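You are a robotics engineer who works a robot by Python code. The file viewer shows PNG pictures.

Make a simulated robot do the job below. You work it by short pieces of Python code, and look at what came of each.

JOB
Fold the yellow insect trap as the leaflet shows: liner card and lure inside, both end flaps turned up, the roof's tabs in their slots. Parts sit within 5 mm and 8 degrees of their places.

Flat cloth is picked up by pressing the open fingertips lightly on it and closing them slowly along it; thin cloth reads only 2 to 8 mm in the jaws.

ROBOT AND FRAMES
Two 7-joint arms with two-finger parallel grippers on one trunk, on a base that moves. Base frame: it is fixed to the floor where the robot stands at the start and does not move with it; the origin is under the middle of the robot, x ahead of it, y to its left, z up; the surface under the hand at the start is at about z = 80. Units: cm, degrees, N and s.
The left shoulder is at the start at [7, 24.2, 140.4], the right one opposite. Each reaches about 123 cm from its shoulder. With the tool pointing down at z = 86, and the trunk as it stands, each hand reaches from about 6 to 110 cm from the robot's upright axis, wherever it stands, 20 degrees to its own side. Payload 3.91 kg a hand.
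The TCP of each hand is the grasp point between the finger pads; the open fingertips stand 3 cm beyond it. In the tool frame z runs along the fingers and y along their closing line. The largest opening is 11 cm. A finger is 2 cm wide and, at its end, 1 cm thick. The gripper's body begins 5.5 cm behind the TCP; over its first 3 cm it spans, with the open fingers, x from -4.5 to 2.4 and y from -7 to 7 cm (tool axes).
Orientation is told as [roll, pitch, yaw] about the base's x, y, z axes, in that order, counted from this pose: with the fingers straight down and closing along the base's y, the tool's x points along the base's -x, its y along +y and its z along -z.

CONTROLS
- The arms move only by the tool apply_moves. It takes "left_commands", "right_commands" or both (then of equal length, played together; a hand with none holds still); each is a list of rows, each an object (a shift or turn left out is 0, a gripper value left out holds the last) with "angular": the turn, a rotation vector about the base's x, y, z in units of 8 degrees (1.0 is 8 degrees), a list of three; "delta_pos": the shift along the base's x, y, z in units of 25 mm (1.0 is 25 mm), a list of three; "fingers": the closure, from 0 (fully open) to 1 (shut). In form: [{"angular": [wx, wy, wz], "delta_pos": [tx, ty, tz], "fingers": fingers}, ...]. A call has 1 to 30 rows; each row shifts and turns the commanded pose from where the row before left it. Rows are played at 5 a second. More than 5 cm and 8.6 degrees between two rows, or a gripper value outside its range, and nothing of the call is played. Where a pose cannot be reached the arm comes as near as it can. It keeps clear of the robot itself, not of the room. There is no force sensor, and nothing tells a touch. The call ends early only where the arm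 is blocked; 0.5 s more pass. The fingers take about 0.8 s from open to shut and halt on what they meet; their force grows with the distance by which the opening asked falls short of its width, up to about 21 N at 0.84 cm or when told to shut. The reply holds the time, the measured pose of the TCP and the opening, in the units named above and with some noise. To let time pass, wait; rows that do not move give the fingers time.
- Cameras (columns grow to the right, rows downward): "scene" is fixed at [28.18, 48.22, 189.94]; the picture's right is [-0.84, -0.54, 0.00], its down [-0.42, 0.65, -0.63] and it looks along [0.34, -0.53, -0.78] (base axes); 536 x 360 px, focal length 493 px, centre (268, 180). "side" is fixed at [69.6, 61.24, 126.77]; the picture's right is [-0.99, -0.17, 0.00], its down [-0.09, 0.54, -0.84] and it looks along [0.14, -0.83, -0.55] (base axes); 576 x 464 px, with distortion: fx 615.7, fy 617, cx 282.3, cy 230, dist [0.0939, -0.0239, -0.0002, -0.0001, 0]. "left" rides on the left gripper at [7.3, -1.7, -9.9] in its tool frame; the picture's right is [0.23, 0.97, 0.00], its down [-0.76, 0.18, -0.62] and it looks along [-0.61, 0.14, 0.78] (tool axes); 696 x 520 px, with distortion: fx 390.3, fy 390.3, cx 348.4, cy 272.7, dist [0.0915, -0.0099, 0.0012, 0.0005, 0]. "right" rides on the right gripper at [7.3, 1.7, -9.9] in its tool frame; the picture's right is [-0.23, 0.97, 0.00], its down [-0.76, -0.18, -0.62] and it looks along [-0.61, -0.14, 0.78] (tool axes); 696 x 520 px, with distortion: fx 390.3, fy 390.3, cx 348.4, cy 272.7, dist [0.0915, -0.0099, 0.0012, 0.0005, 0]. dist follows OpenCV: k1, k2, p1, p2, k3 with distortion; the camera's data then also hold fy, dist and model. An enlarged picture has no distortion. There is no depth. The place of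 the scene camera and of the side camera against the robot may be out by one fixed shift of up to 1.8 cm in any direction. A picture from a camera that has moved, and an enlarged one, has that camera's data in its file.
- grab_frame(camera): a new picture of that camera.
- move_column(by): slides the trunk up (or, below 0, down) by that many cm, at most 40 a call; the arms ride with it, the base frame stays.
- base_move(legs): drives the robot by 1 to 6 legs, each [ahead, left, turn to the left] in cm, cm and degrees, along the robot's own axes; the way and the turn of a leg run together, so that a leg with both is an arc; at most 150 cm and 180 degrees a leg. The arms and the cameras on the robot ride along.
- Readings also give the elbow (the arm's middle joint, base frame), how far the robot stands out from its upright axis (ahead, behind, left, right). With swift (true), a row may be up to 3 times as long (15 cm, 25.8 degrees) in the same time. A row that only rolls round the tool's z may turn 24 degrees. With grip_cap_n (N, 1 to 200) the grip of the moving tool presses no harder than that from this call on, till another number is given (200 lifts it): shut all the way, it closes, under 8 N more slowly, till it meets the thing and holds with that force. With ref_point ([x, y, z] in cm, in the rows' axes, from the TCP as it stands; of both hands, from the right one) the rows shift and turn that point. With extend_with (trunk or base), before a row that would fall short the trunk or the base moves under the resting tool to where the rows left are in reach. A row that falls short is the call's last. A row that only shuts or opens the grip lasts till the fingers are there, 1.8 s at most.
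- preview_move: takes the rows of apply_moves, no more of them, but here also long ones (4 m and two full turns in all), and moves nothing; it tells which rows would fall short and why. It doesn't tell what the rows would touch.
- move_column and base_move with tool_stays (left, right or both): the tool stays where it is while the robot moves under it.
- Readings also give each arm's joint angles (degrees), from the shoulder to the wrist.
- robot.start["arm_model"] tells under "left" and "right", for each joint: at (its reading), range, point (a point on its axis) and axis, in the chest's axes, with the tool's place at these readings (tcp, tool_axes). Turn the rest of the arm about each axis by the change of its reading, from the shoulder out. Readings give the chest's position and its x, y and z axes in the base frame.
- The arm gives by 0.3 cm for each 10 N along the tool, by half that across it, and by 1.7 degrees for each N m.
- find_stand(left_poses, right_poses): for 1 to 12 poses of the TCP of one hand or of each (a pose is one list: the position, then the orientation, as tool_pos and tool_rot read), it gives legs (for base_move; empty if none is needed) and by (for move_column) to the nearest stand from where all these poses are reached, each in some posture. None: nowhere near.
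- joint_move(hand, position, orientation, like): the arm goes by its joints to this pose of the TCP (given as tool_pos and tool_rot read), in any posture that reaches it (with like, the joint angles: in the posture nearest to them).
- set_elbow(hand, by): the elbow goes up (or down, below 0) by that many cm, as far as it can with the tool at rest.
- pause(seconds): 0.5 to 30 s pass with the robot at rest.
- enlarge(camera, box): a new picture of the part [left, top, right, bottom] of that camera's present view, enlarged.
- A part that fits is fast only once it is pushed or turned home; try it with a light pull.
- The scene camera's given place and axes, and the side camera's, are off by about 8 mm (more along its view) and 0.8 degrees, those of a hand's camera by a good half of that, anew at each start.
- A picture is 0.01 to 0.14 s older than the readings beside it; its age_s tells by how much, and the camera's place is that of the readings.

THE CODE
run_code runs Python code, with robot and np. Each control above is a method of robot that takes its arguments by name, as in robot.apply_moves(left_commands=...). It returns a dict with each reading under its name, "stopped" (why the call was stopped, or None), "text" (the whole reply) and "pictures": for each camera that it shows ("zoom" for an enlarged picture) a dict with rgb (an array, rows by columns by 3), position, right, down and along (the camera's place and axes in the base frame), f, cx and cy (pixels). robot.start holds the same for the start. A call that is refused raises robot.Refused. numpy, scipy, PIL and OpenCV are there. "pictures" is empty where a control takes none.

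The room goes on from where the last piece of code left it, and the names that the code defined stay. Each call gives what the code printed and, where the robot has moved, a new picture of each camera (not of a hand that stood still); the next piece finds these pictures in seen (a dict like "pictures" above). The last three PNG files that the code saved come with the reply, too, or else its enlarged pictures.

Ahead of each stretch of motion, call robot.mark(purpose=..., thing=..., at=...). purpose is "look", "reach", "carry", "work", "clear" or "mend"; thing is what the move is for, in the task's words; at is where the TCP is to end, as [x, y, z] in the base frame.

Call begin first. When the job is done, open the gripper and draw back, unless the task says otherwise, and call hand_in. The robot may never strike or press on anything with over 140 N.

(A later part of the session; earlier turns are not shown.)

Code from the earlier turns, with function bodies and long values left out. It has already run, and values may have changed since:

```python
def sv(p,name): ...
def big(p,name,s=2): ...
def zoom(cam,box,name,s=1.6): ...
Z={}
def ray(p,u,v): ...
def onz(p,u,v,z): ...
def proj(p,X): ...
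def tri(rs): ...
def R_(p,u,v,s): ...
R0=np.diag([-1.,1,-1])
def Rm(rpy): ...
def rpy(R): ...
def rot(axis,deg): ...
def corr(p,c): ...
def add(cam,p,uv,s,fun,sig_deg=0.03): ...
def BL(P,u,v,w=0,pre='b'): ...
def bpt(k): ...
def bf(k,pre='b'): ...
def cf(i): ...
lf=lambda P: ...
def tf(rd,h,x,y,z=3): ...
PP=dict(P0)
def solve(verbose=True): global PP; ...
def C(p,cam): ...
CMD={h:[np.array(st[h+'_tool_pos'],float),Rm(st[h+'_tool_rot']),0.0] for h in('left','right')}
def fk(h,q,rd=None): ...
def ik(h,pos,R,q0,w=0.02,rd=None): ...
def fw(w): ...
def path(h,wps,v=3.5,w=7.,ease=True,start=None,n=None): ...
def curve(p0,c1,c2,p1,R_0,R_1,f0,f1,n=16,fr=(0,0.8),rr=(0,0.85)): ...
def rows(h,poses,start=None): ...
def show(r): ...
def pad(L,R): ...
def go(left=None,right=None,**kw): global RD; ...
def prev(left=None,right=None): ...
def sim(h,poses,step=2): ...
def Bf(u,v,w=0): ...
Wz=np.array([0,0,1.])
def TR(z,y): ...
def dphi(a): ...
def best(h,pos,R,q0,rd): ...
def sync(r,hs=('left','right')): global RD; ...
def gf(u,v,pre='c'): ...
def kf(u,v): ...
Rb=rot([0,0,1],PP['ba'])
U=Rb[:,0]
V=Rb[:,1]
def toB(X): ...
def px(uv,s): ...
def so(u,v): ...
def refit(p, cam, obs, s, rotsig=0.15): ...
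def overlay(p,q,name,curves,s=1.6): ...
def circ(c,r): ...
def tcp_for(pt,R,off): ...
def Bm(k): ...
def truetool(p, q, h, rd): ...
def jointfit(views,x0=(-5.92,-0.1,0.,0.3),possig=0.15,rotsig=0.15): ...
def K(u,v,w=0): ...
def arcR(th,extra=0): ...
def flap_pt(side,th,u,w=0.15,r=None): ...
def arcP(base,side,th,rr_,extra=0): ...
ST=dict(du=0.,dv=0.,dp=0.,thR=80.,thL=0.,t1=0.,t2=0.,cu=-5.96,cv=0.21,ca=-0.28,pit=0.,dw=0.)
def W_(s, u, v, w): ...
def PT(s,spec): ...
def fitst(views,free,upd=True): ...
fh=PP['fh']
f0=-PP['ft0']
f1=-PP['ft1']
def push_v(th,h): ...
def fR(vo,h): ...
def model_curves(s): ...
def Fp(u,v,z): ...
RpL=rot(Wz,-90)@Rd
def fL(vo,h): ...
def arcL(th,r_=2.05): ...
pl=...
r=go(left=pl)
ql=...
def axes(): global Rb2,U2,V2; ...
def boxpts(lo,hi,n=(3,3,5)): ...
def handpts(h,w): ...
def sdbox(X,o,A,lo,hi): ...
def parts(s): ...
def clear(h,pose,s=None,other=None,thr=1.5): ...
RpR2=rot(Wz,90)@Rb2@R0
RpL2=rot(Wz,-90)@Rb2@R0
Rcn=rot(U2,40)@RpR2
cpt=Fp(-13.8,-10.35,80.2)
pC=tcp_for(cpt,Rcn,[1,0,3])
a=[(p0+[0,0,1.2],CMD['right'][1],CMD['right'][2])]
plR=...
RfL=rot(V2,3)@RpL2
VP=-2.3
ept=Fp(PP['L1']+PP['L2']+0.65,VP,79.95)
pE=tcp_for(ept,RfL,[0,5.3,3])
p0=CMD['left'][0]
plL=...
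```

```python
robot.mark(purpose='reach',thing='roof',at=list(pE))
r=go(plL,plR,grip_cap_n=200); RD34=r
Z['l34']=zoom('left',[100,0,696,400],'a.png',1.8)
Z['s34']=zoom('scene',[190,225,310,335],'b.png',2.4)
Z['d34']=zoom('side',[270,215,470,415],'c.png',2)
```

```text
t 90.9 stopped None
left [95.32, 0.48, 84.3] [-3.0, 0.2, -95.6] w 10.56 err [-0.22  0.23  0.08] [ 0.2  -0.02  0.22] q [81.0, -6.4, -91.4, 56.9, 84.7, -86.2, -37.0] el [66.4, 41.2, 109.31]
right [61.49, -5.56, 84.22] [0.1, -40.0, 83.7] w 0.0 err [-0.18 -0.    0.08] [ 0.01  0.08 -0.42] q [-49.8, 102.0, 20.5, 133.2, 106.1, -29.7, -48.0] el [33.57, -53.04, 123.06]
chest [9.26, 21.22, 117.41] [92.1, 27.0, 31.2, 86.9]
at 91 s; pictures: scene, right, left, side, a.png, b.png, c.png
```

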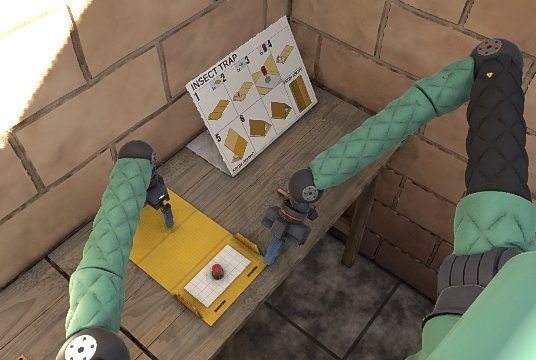

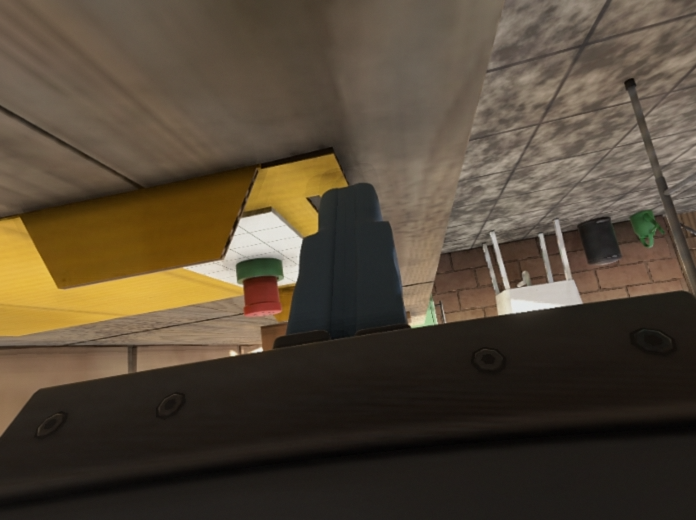

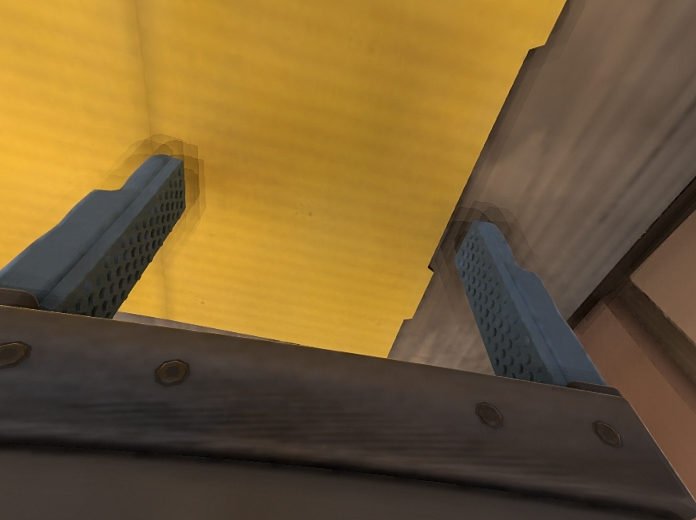

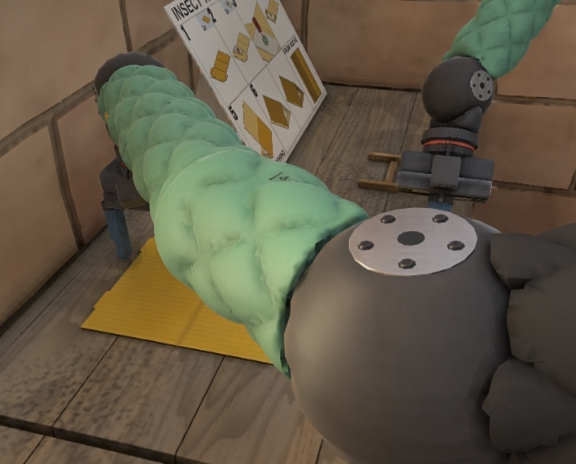

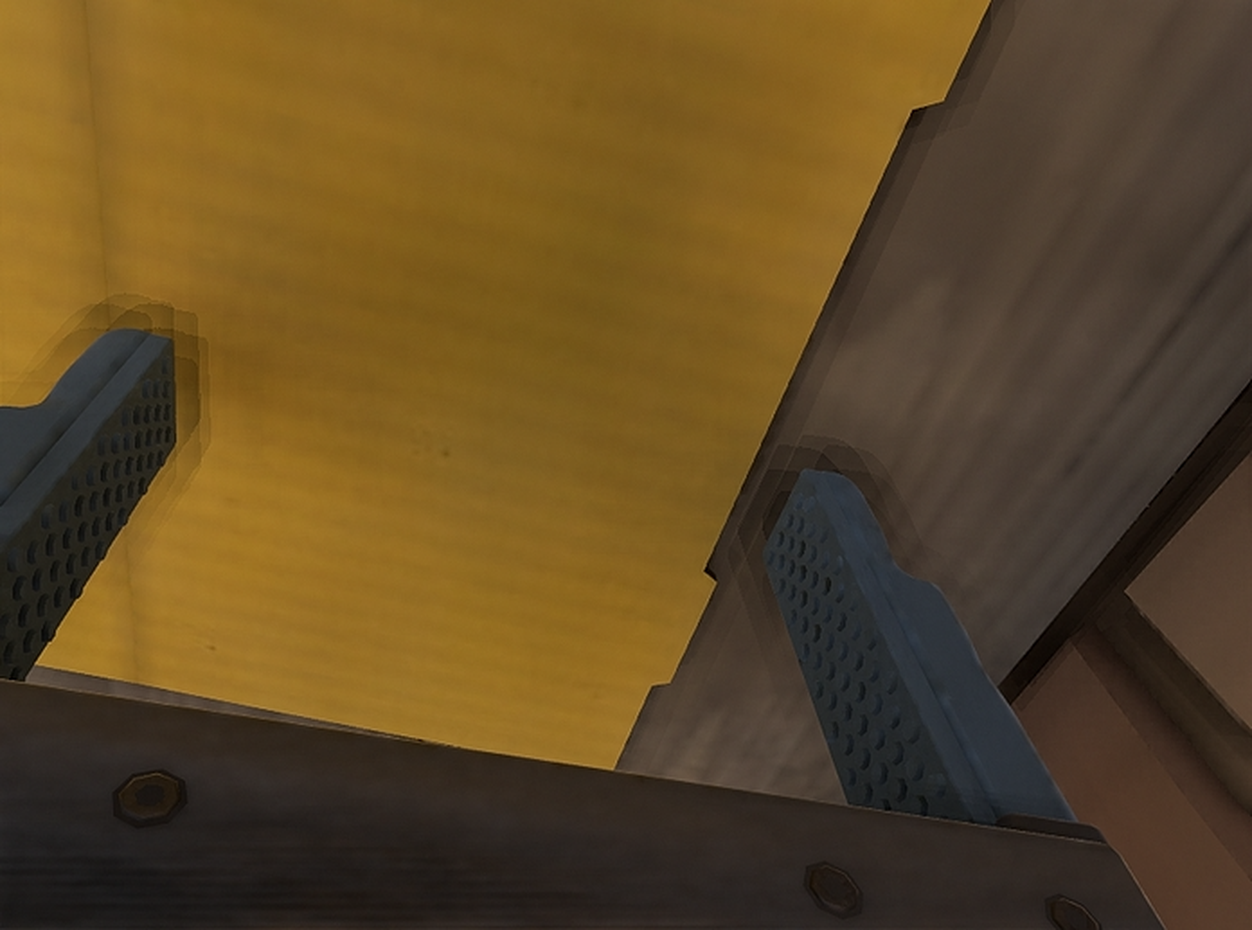

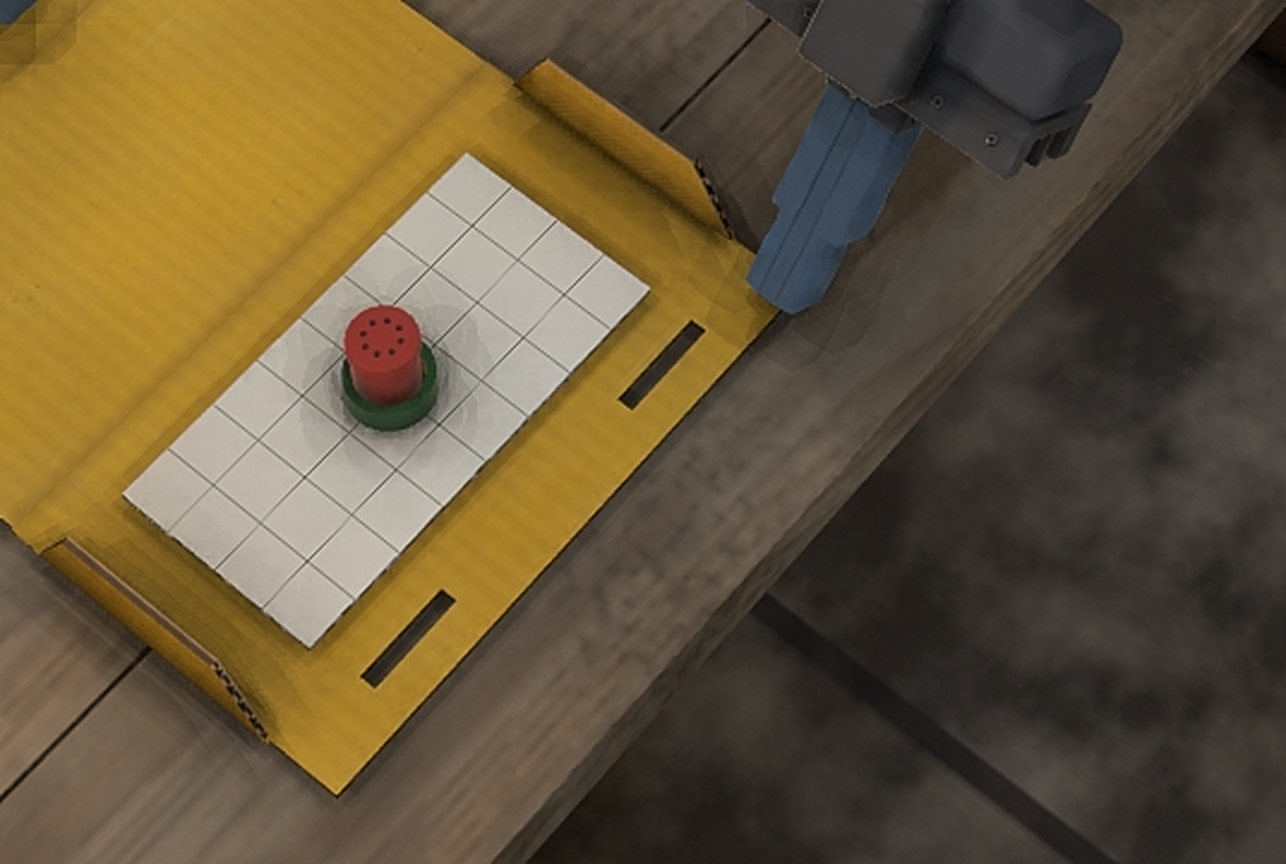

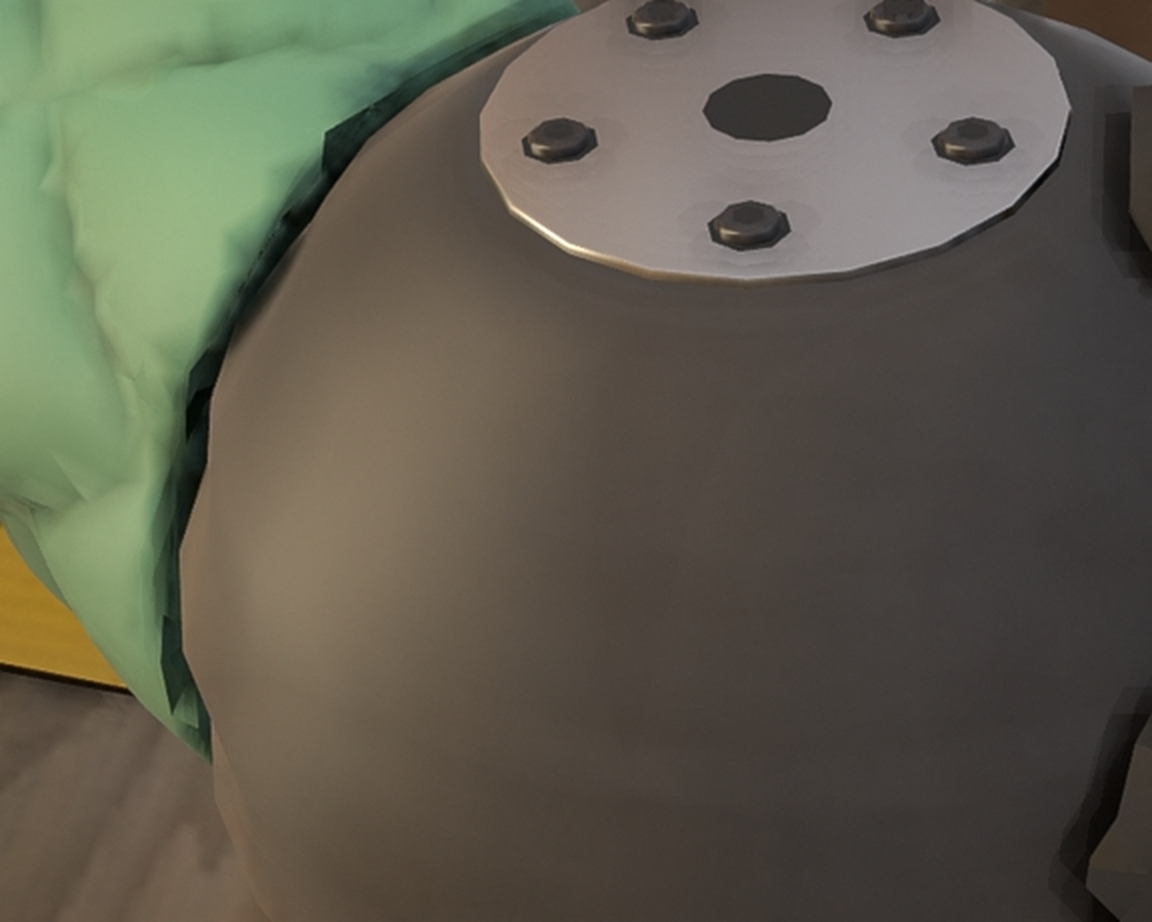

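```python
Z['r34']=zoom('right',[0,110,400,340],'a.png',1.8)
qs,=fitst([(Z['s34'],'scene',[(('B','nearL'),(337,794)),(('B','sL_a'),(375,687)),(('B','sL_b'),(360,676)),(('B','sL_c'),(441,589)),(('B','sL_d'),(456,599)),(('B','sR_d'),(706,330)),(('B','sR_a'),(631,409)),(('B','sR_b'),(618,399)),(('K',-4,8),(311,647)),(('K',4,8),(123,494)),(('K',4,-8),(467,153)),(('K',-4,-8),(651,289)),(('L',f1,fh,.15),(219,661)),(('L',f1,fh,-.15),(212,668)),(('L',f0,fh,.15),(71,535)),(('L',f0,fh,-.15),(65,542)),(('R',f0,fh,.15),(545,62)),(('R',f1,fh,.15),(693,166))],2.4)],['du','dv','dp','thR','thL','cu','cv','ca'])
axes()
def toF(X): return Rb2.T@(np.array(X)-W_(ST,0,0,0))
ql,=fitst([(Z['l34'],'left',[(('B','tL2'),(943,101)),(('B','tL3'),(911,111)),(('B','tR0'),(704,570)),(('B','tR1'),(717,583)),(('B','tR2'),(671,683)),(('B','tR3'),(651,686)),(('B','h2R'),(138,683))],1.8)],['pit'],upd=False)
T,R=truetool(Z['l34'],ql,'left',RD34); print('left pad edge',toF(T+R@[0,5.28,3]),'reading',toF(np.array(RD34['left_tool_pos'])+Rm(RD34['left_tool_rot'])@[0,5.28,3]))
print('right edge reading',toF(np.array(RD34['right_tool_pos'])+Rm(RD34['right_tool_rot'])@[1,0,3]))
overlay(Z['r34'],C(Z['r34'],'right'),'a.png',model_curves(ST),1.8)
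Tr=np.array(RD34['right_tool_pos']);Rr=Rm(RD34['right_tool_rot'])
overlay(Z['s34'],qs,'b.png',[([Tr+Rr@np.array(x) for x in[(1,1,3),(1,-1,3),(-1,-1,3),(-1,1,3),(1,1,3)]],(255,0,0))]+model_curves(ST),2.4)
```

```text
{'du': (0.17, 0.04), 'dv': (0.22, 0.04), 'dp': (0.64, 0.11), 'thR': (90.59, 0.97), 'thL': (89.87, 0.67), 'cu': (-5.94, 0.04), 'cv': (0.2, 0.04), 'ca': (-0.24, 0.24)} rms 0.56 []
{'pit': (0.37, 0.28)} rms 0.7 [array([ 0.25,  0.25, -0.02, -0.17, -0.09,  0.15])]
left pad edge [24.43 -2.21  1.27] reading [24.15 -2.08  1.08]
right edge reading [-14.01 -10.35   1.33]
at 91 s; pictures: a.png, b.png
```

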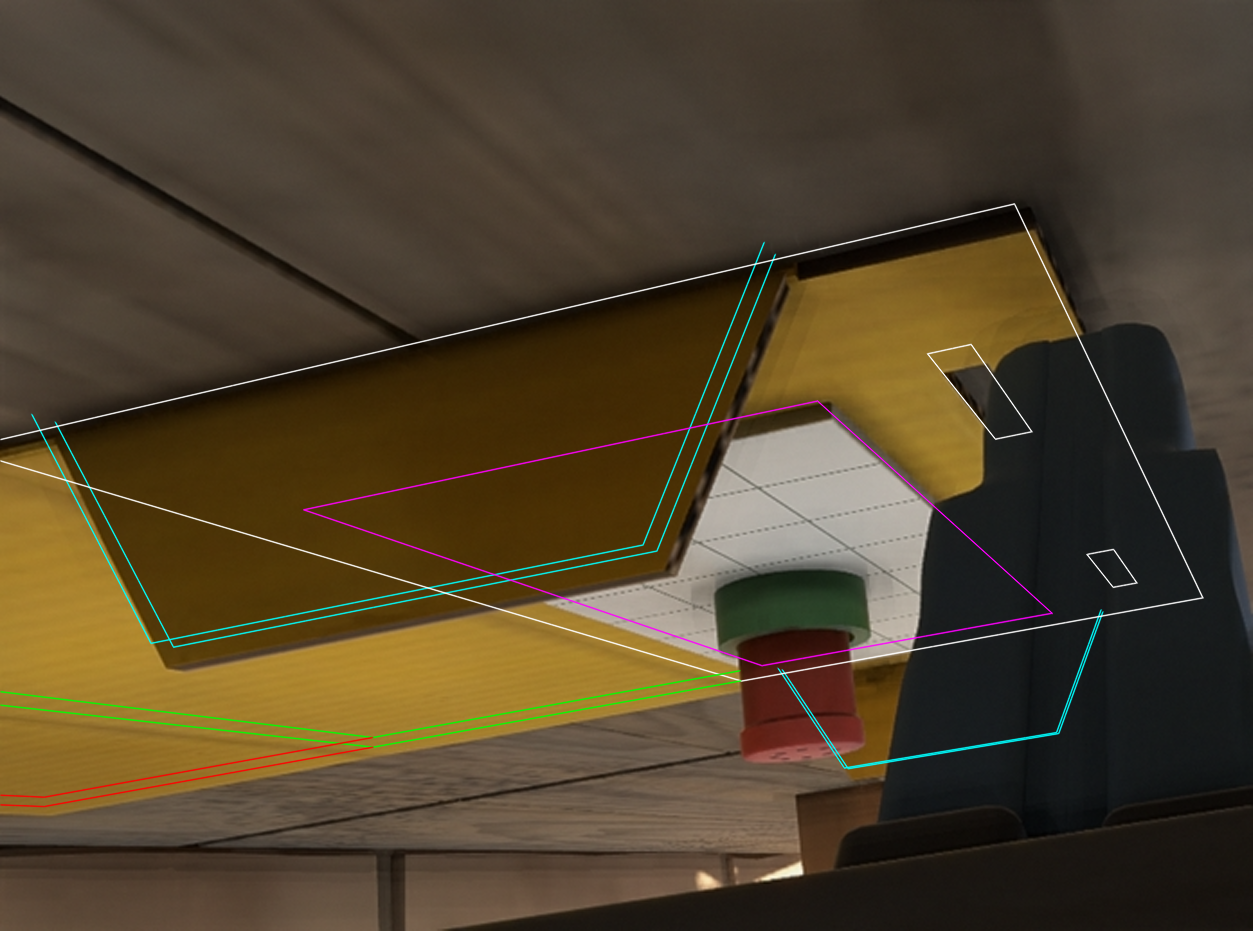

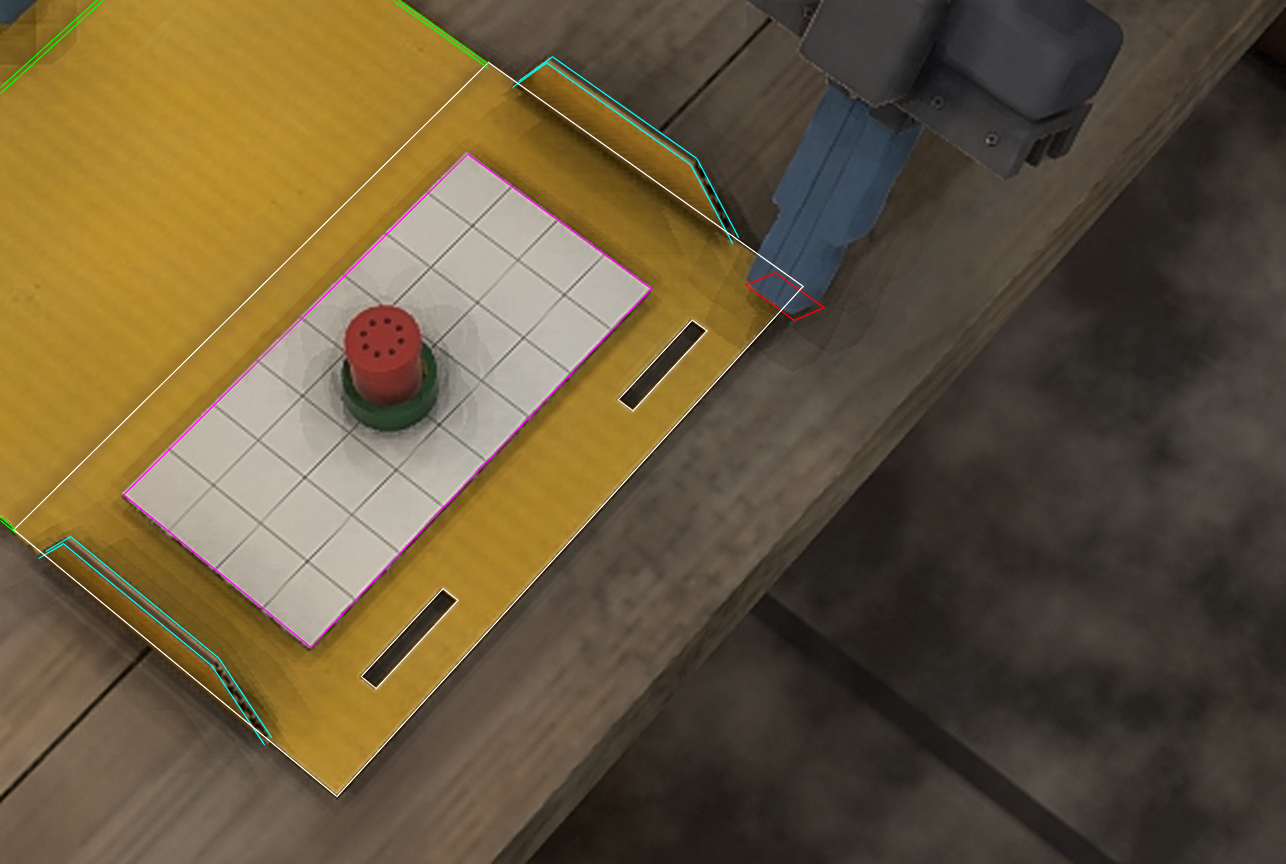

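```python
pl_=CMD['left'][0]+[0,0,-1.22]; pr_=CMD['right'][0]+[0,0,-1.55]+0.05*U2
robot.mark(purpose='reach',thing='roof',at=list(pl_))
r=go(path('left',[(pl_,None,None)],n=4),path('right',[(pr_,None,None)],n=4))
r=go(left=[(pl_,RfL,fw(7.9))],grip_cap_n=4); RD35=r
Z['l35']=zoom('left',[380,160,540,300],'a.png',1.8)
Z['r35']=zoom('right',[200,110,420,280],'b.png',1.8)
Z['d35']=zoom('side',[85,200,185,300],'c.png',2)
```

```text
t 91.9 stopped None
left [95.42, 0.37, 83.29] [-2.8, 0.0, -95.6] w 10.58 err [-0.12  0.12  0.29] [-0.02 -0.2   0.22] q [80.4, -6.8, -91.5, 55.9, 84.2, -85.6, -37.5] el [66.6, 40.95, 108.53]
right [61.8, -5.45, 83.1] [-0.1, -40.4, 83.9] w 0.0 err [0.08 0.11 0.51] [ 0.39 -0.12 -0.35] q [-52.0, 103.0, 20.9, 132.4, 107.2, -27.7, -49.8] el [34.7, -52.9, 123.15]
chest [9.21, 21.27, 117.46] [92.2, 27.0, 31.3, 86.6]
t 97.1 stopped None
left [95.5, 0.41, 83.28] [-2.7, -0.1, -95.9] w 8.81 err [-0.04  0.16  0.28] [-0.13 -0.29 -0.08] q [80.3, -6.8, -91.4, 55.9, 84.0, -85.6, -37.7] el [66.37, 41.19, 108.47]
right [61.76, -5.5, 83.09] [0.1, -40.5, 83.9] w 0.0 err [0.04 0.06 0.5 ] [ 0.51  0.02 -0.22] q [-52.0, 102.7, 21.0, 132.3, 107.5, -28.0, -50.2] el [34.51, -52.69, 122.89]
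chest [9.24, 21.28, 117.42] [91.8, 27.0, 31.3, 86.6]
at 99 s; pictures: scene, right, left, side, a.png, b.png, c.png
```

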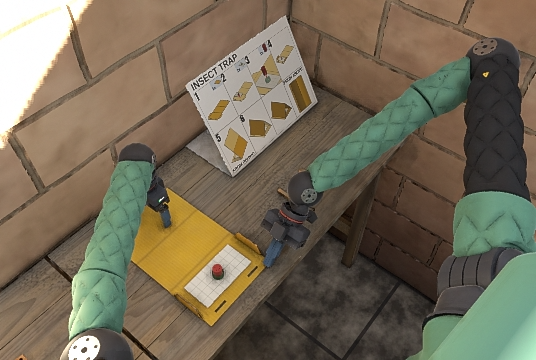

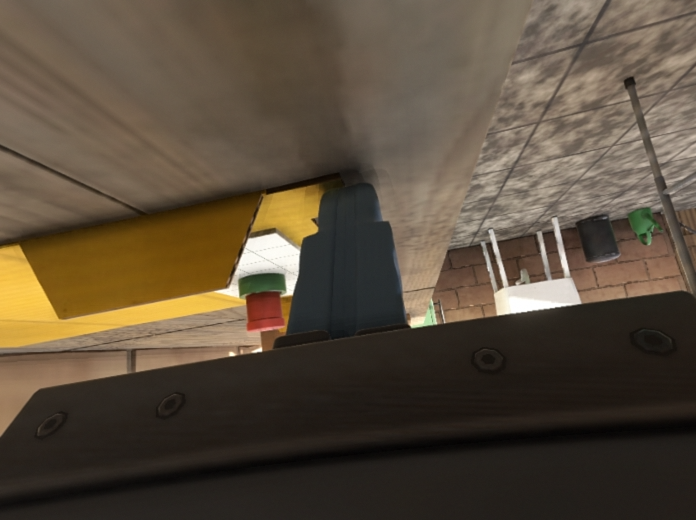

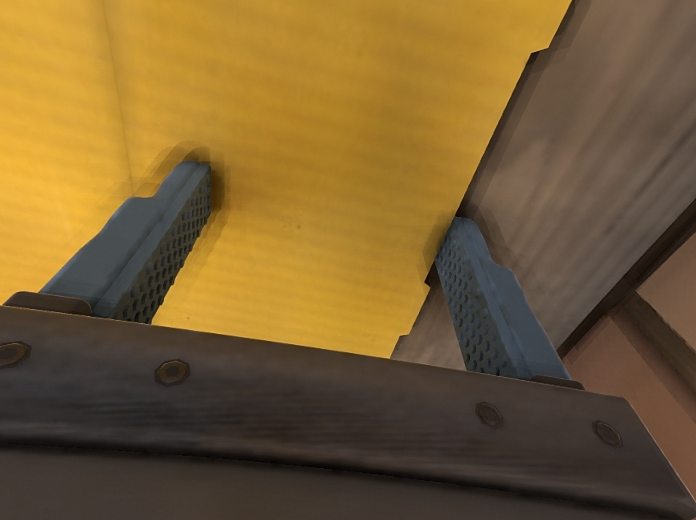

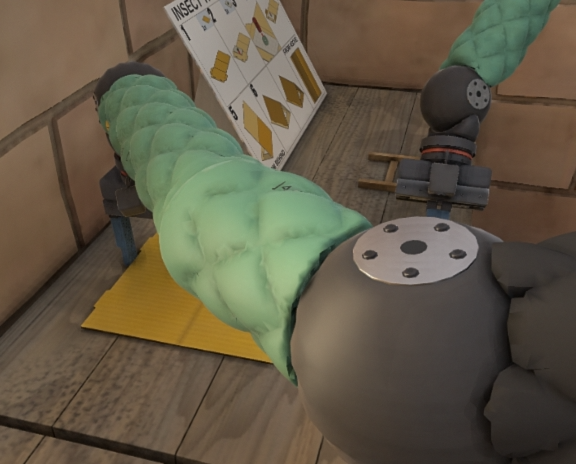

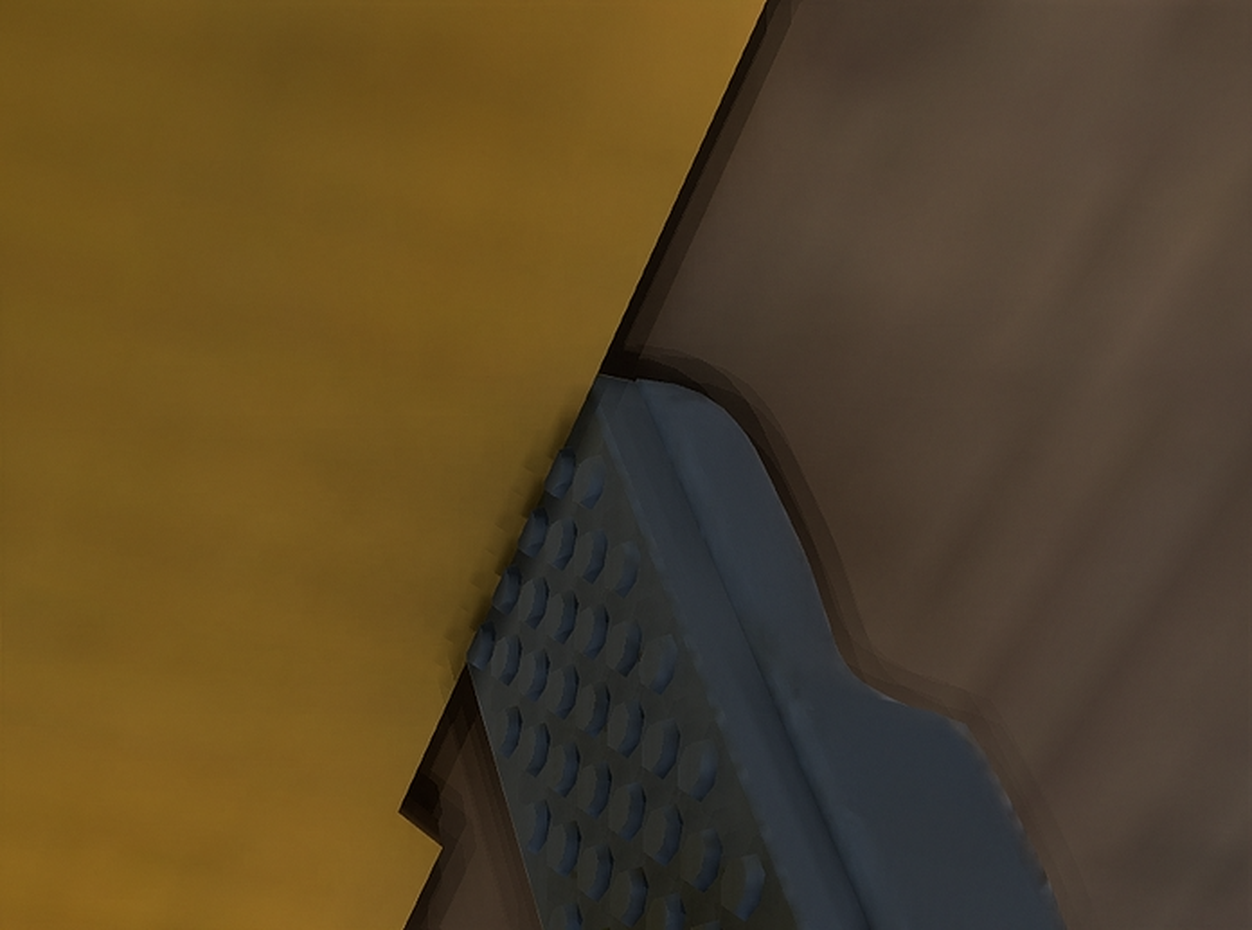

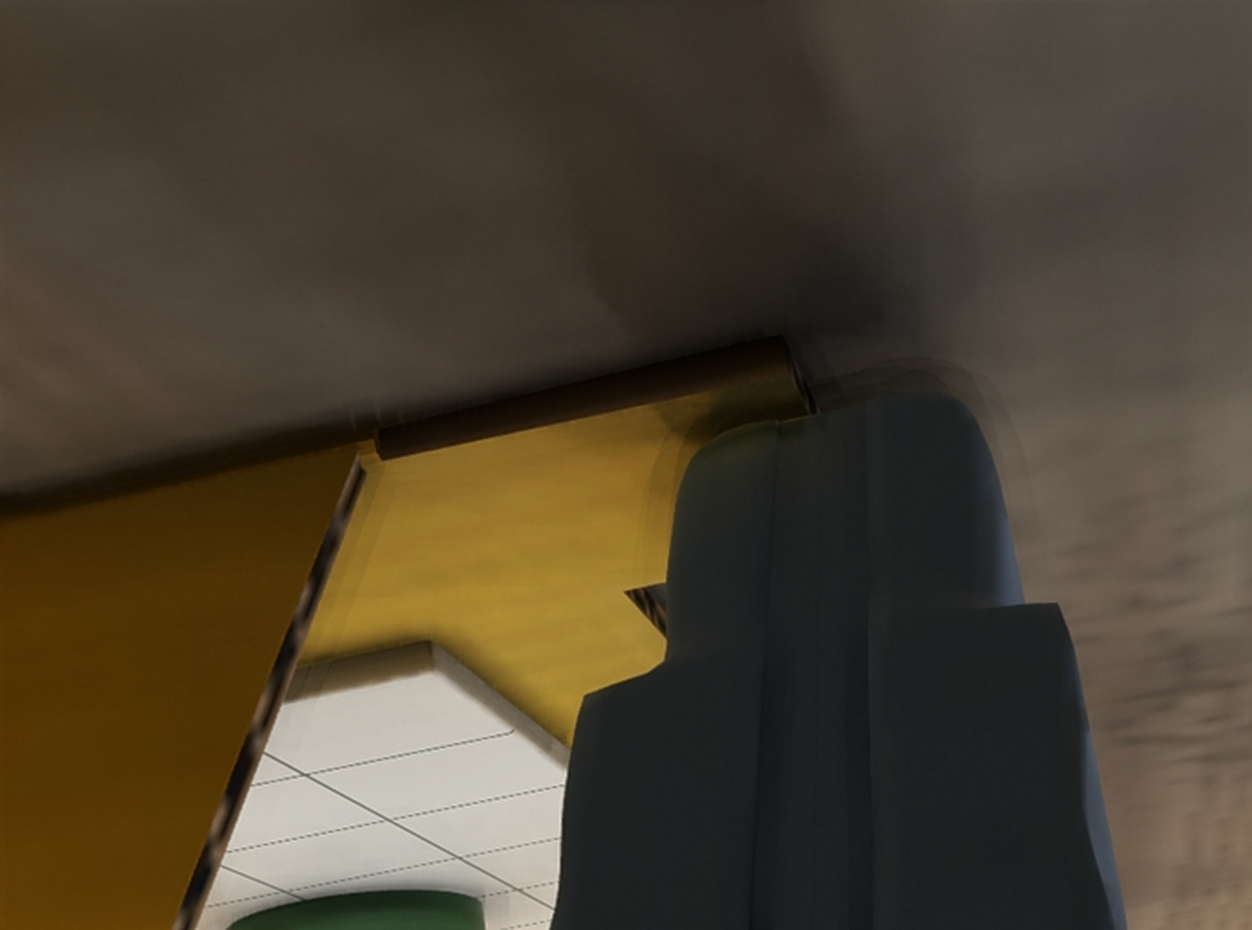

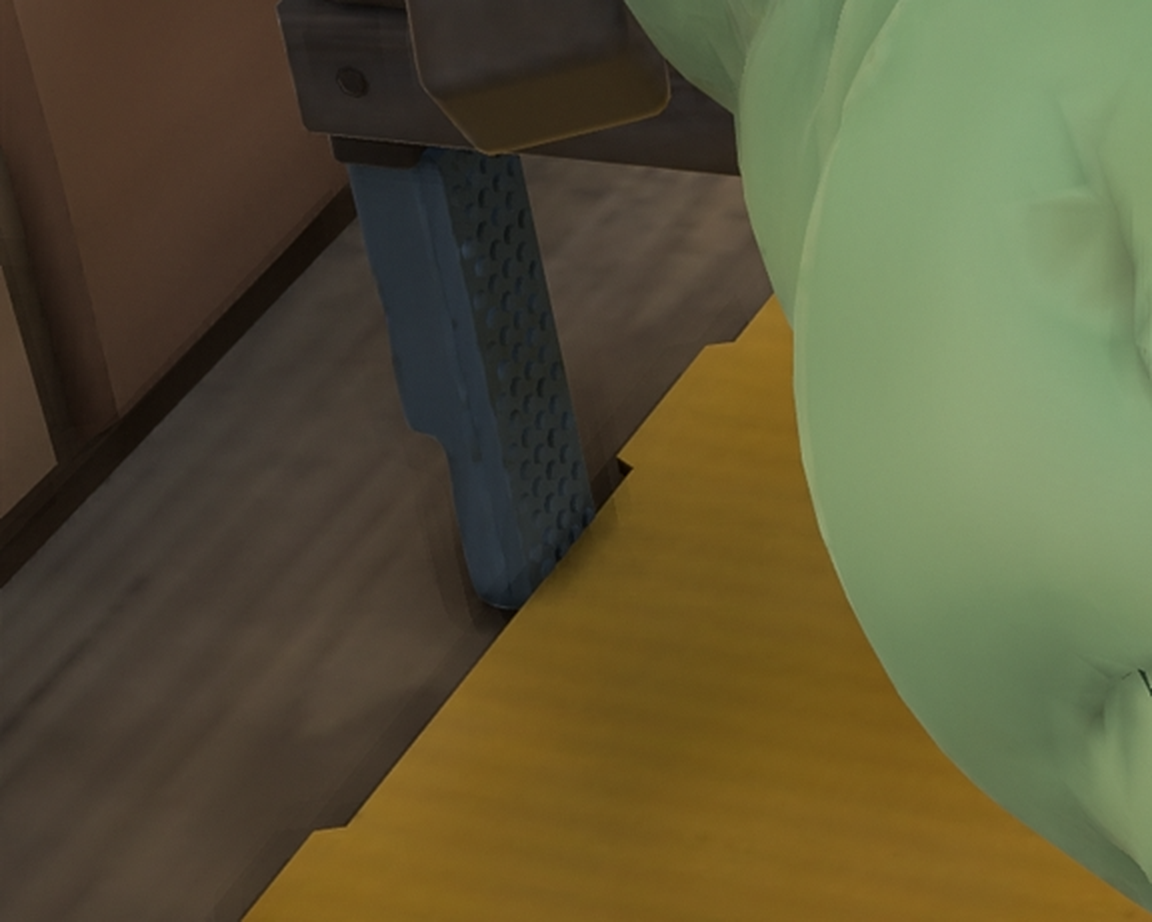

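```python
baseE=CMD['left'][0].copy()+[0,0,0.15]; L2=PP['L2']
def arcE(th,extra=0): t=np.radians(th); return baseE+U2*(L2*(np.cos(t)-1)-extra)+Wz*L2*np.sin(t)
pl=[(arcE(t,0.1*min(1,t/10)),RfL,fw(7.9)) for t in (0.7,2.5,5.5,10,15,20,24.5,27,28)]
robot.mark(purpose='work',thing='roof',at=list(pl[-1][0]))
r=go(left=pl); RD36=r
Z['l36']=zoom('left',[380,160,540,300],'a.png',1.8)
Z['d36']=zoom('side',[70,150,270,370],'c.png',2)
```

```text
t 100.9 stopped None
left [94.36, 0.63, 88.92] [-2.4, 0.1, -95.7] w 9.24 err [0.29 0.23 0.23] [ 0.04 -0.61  0.12] q [83.9, -4.9, -90.4, 61.1, 86.2, -88.1, -34.5] el [66.65, 42.91, 111.66]
right [61.46, -5.5, 83.17] [0.5, -40.5, 83.6] w 0.0 err [-0.26  0.06  0.58] [ 0.54  0.33 -0.26] q [-50.9, 102.8, 20.0, 132.5, 108.1, -28.2, -50.5] el [34.36, -52.87, 123.07]
chest [9.16, 21.25, 117.31] [90.3, 27.0, 31.1, 86.6]
at 102 s; pictures: scene, left, side, a.png, c.png
```

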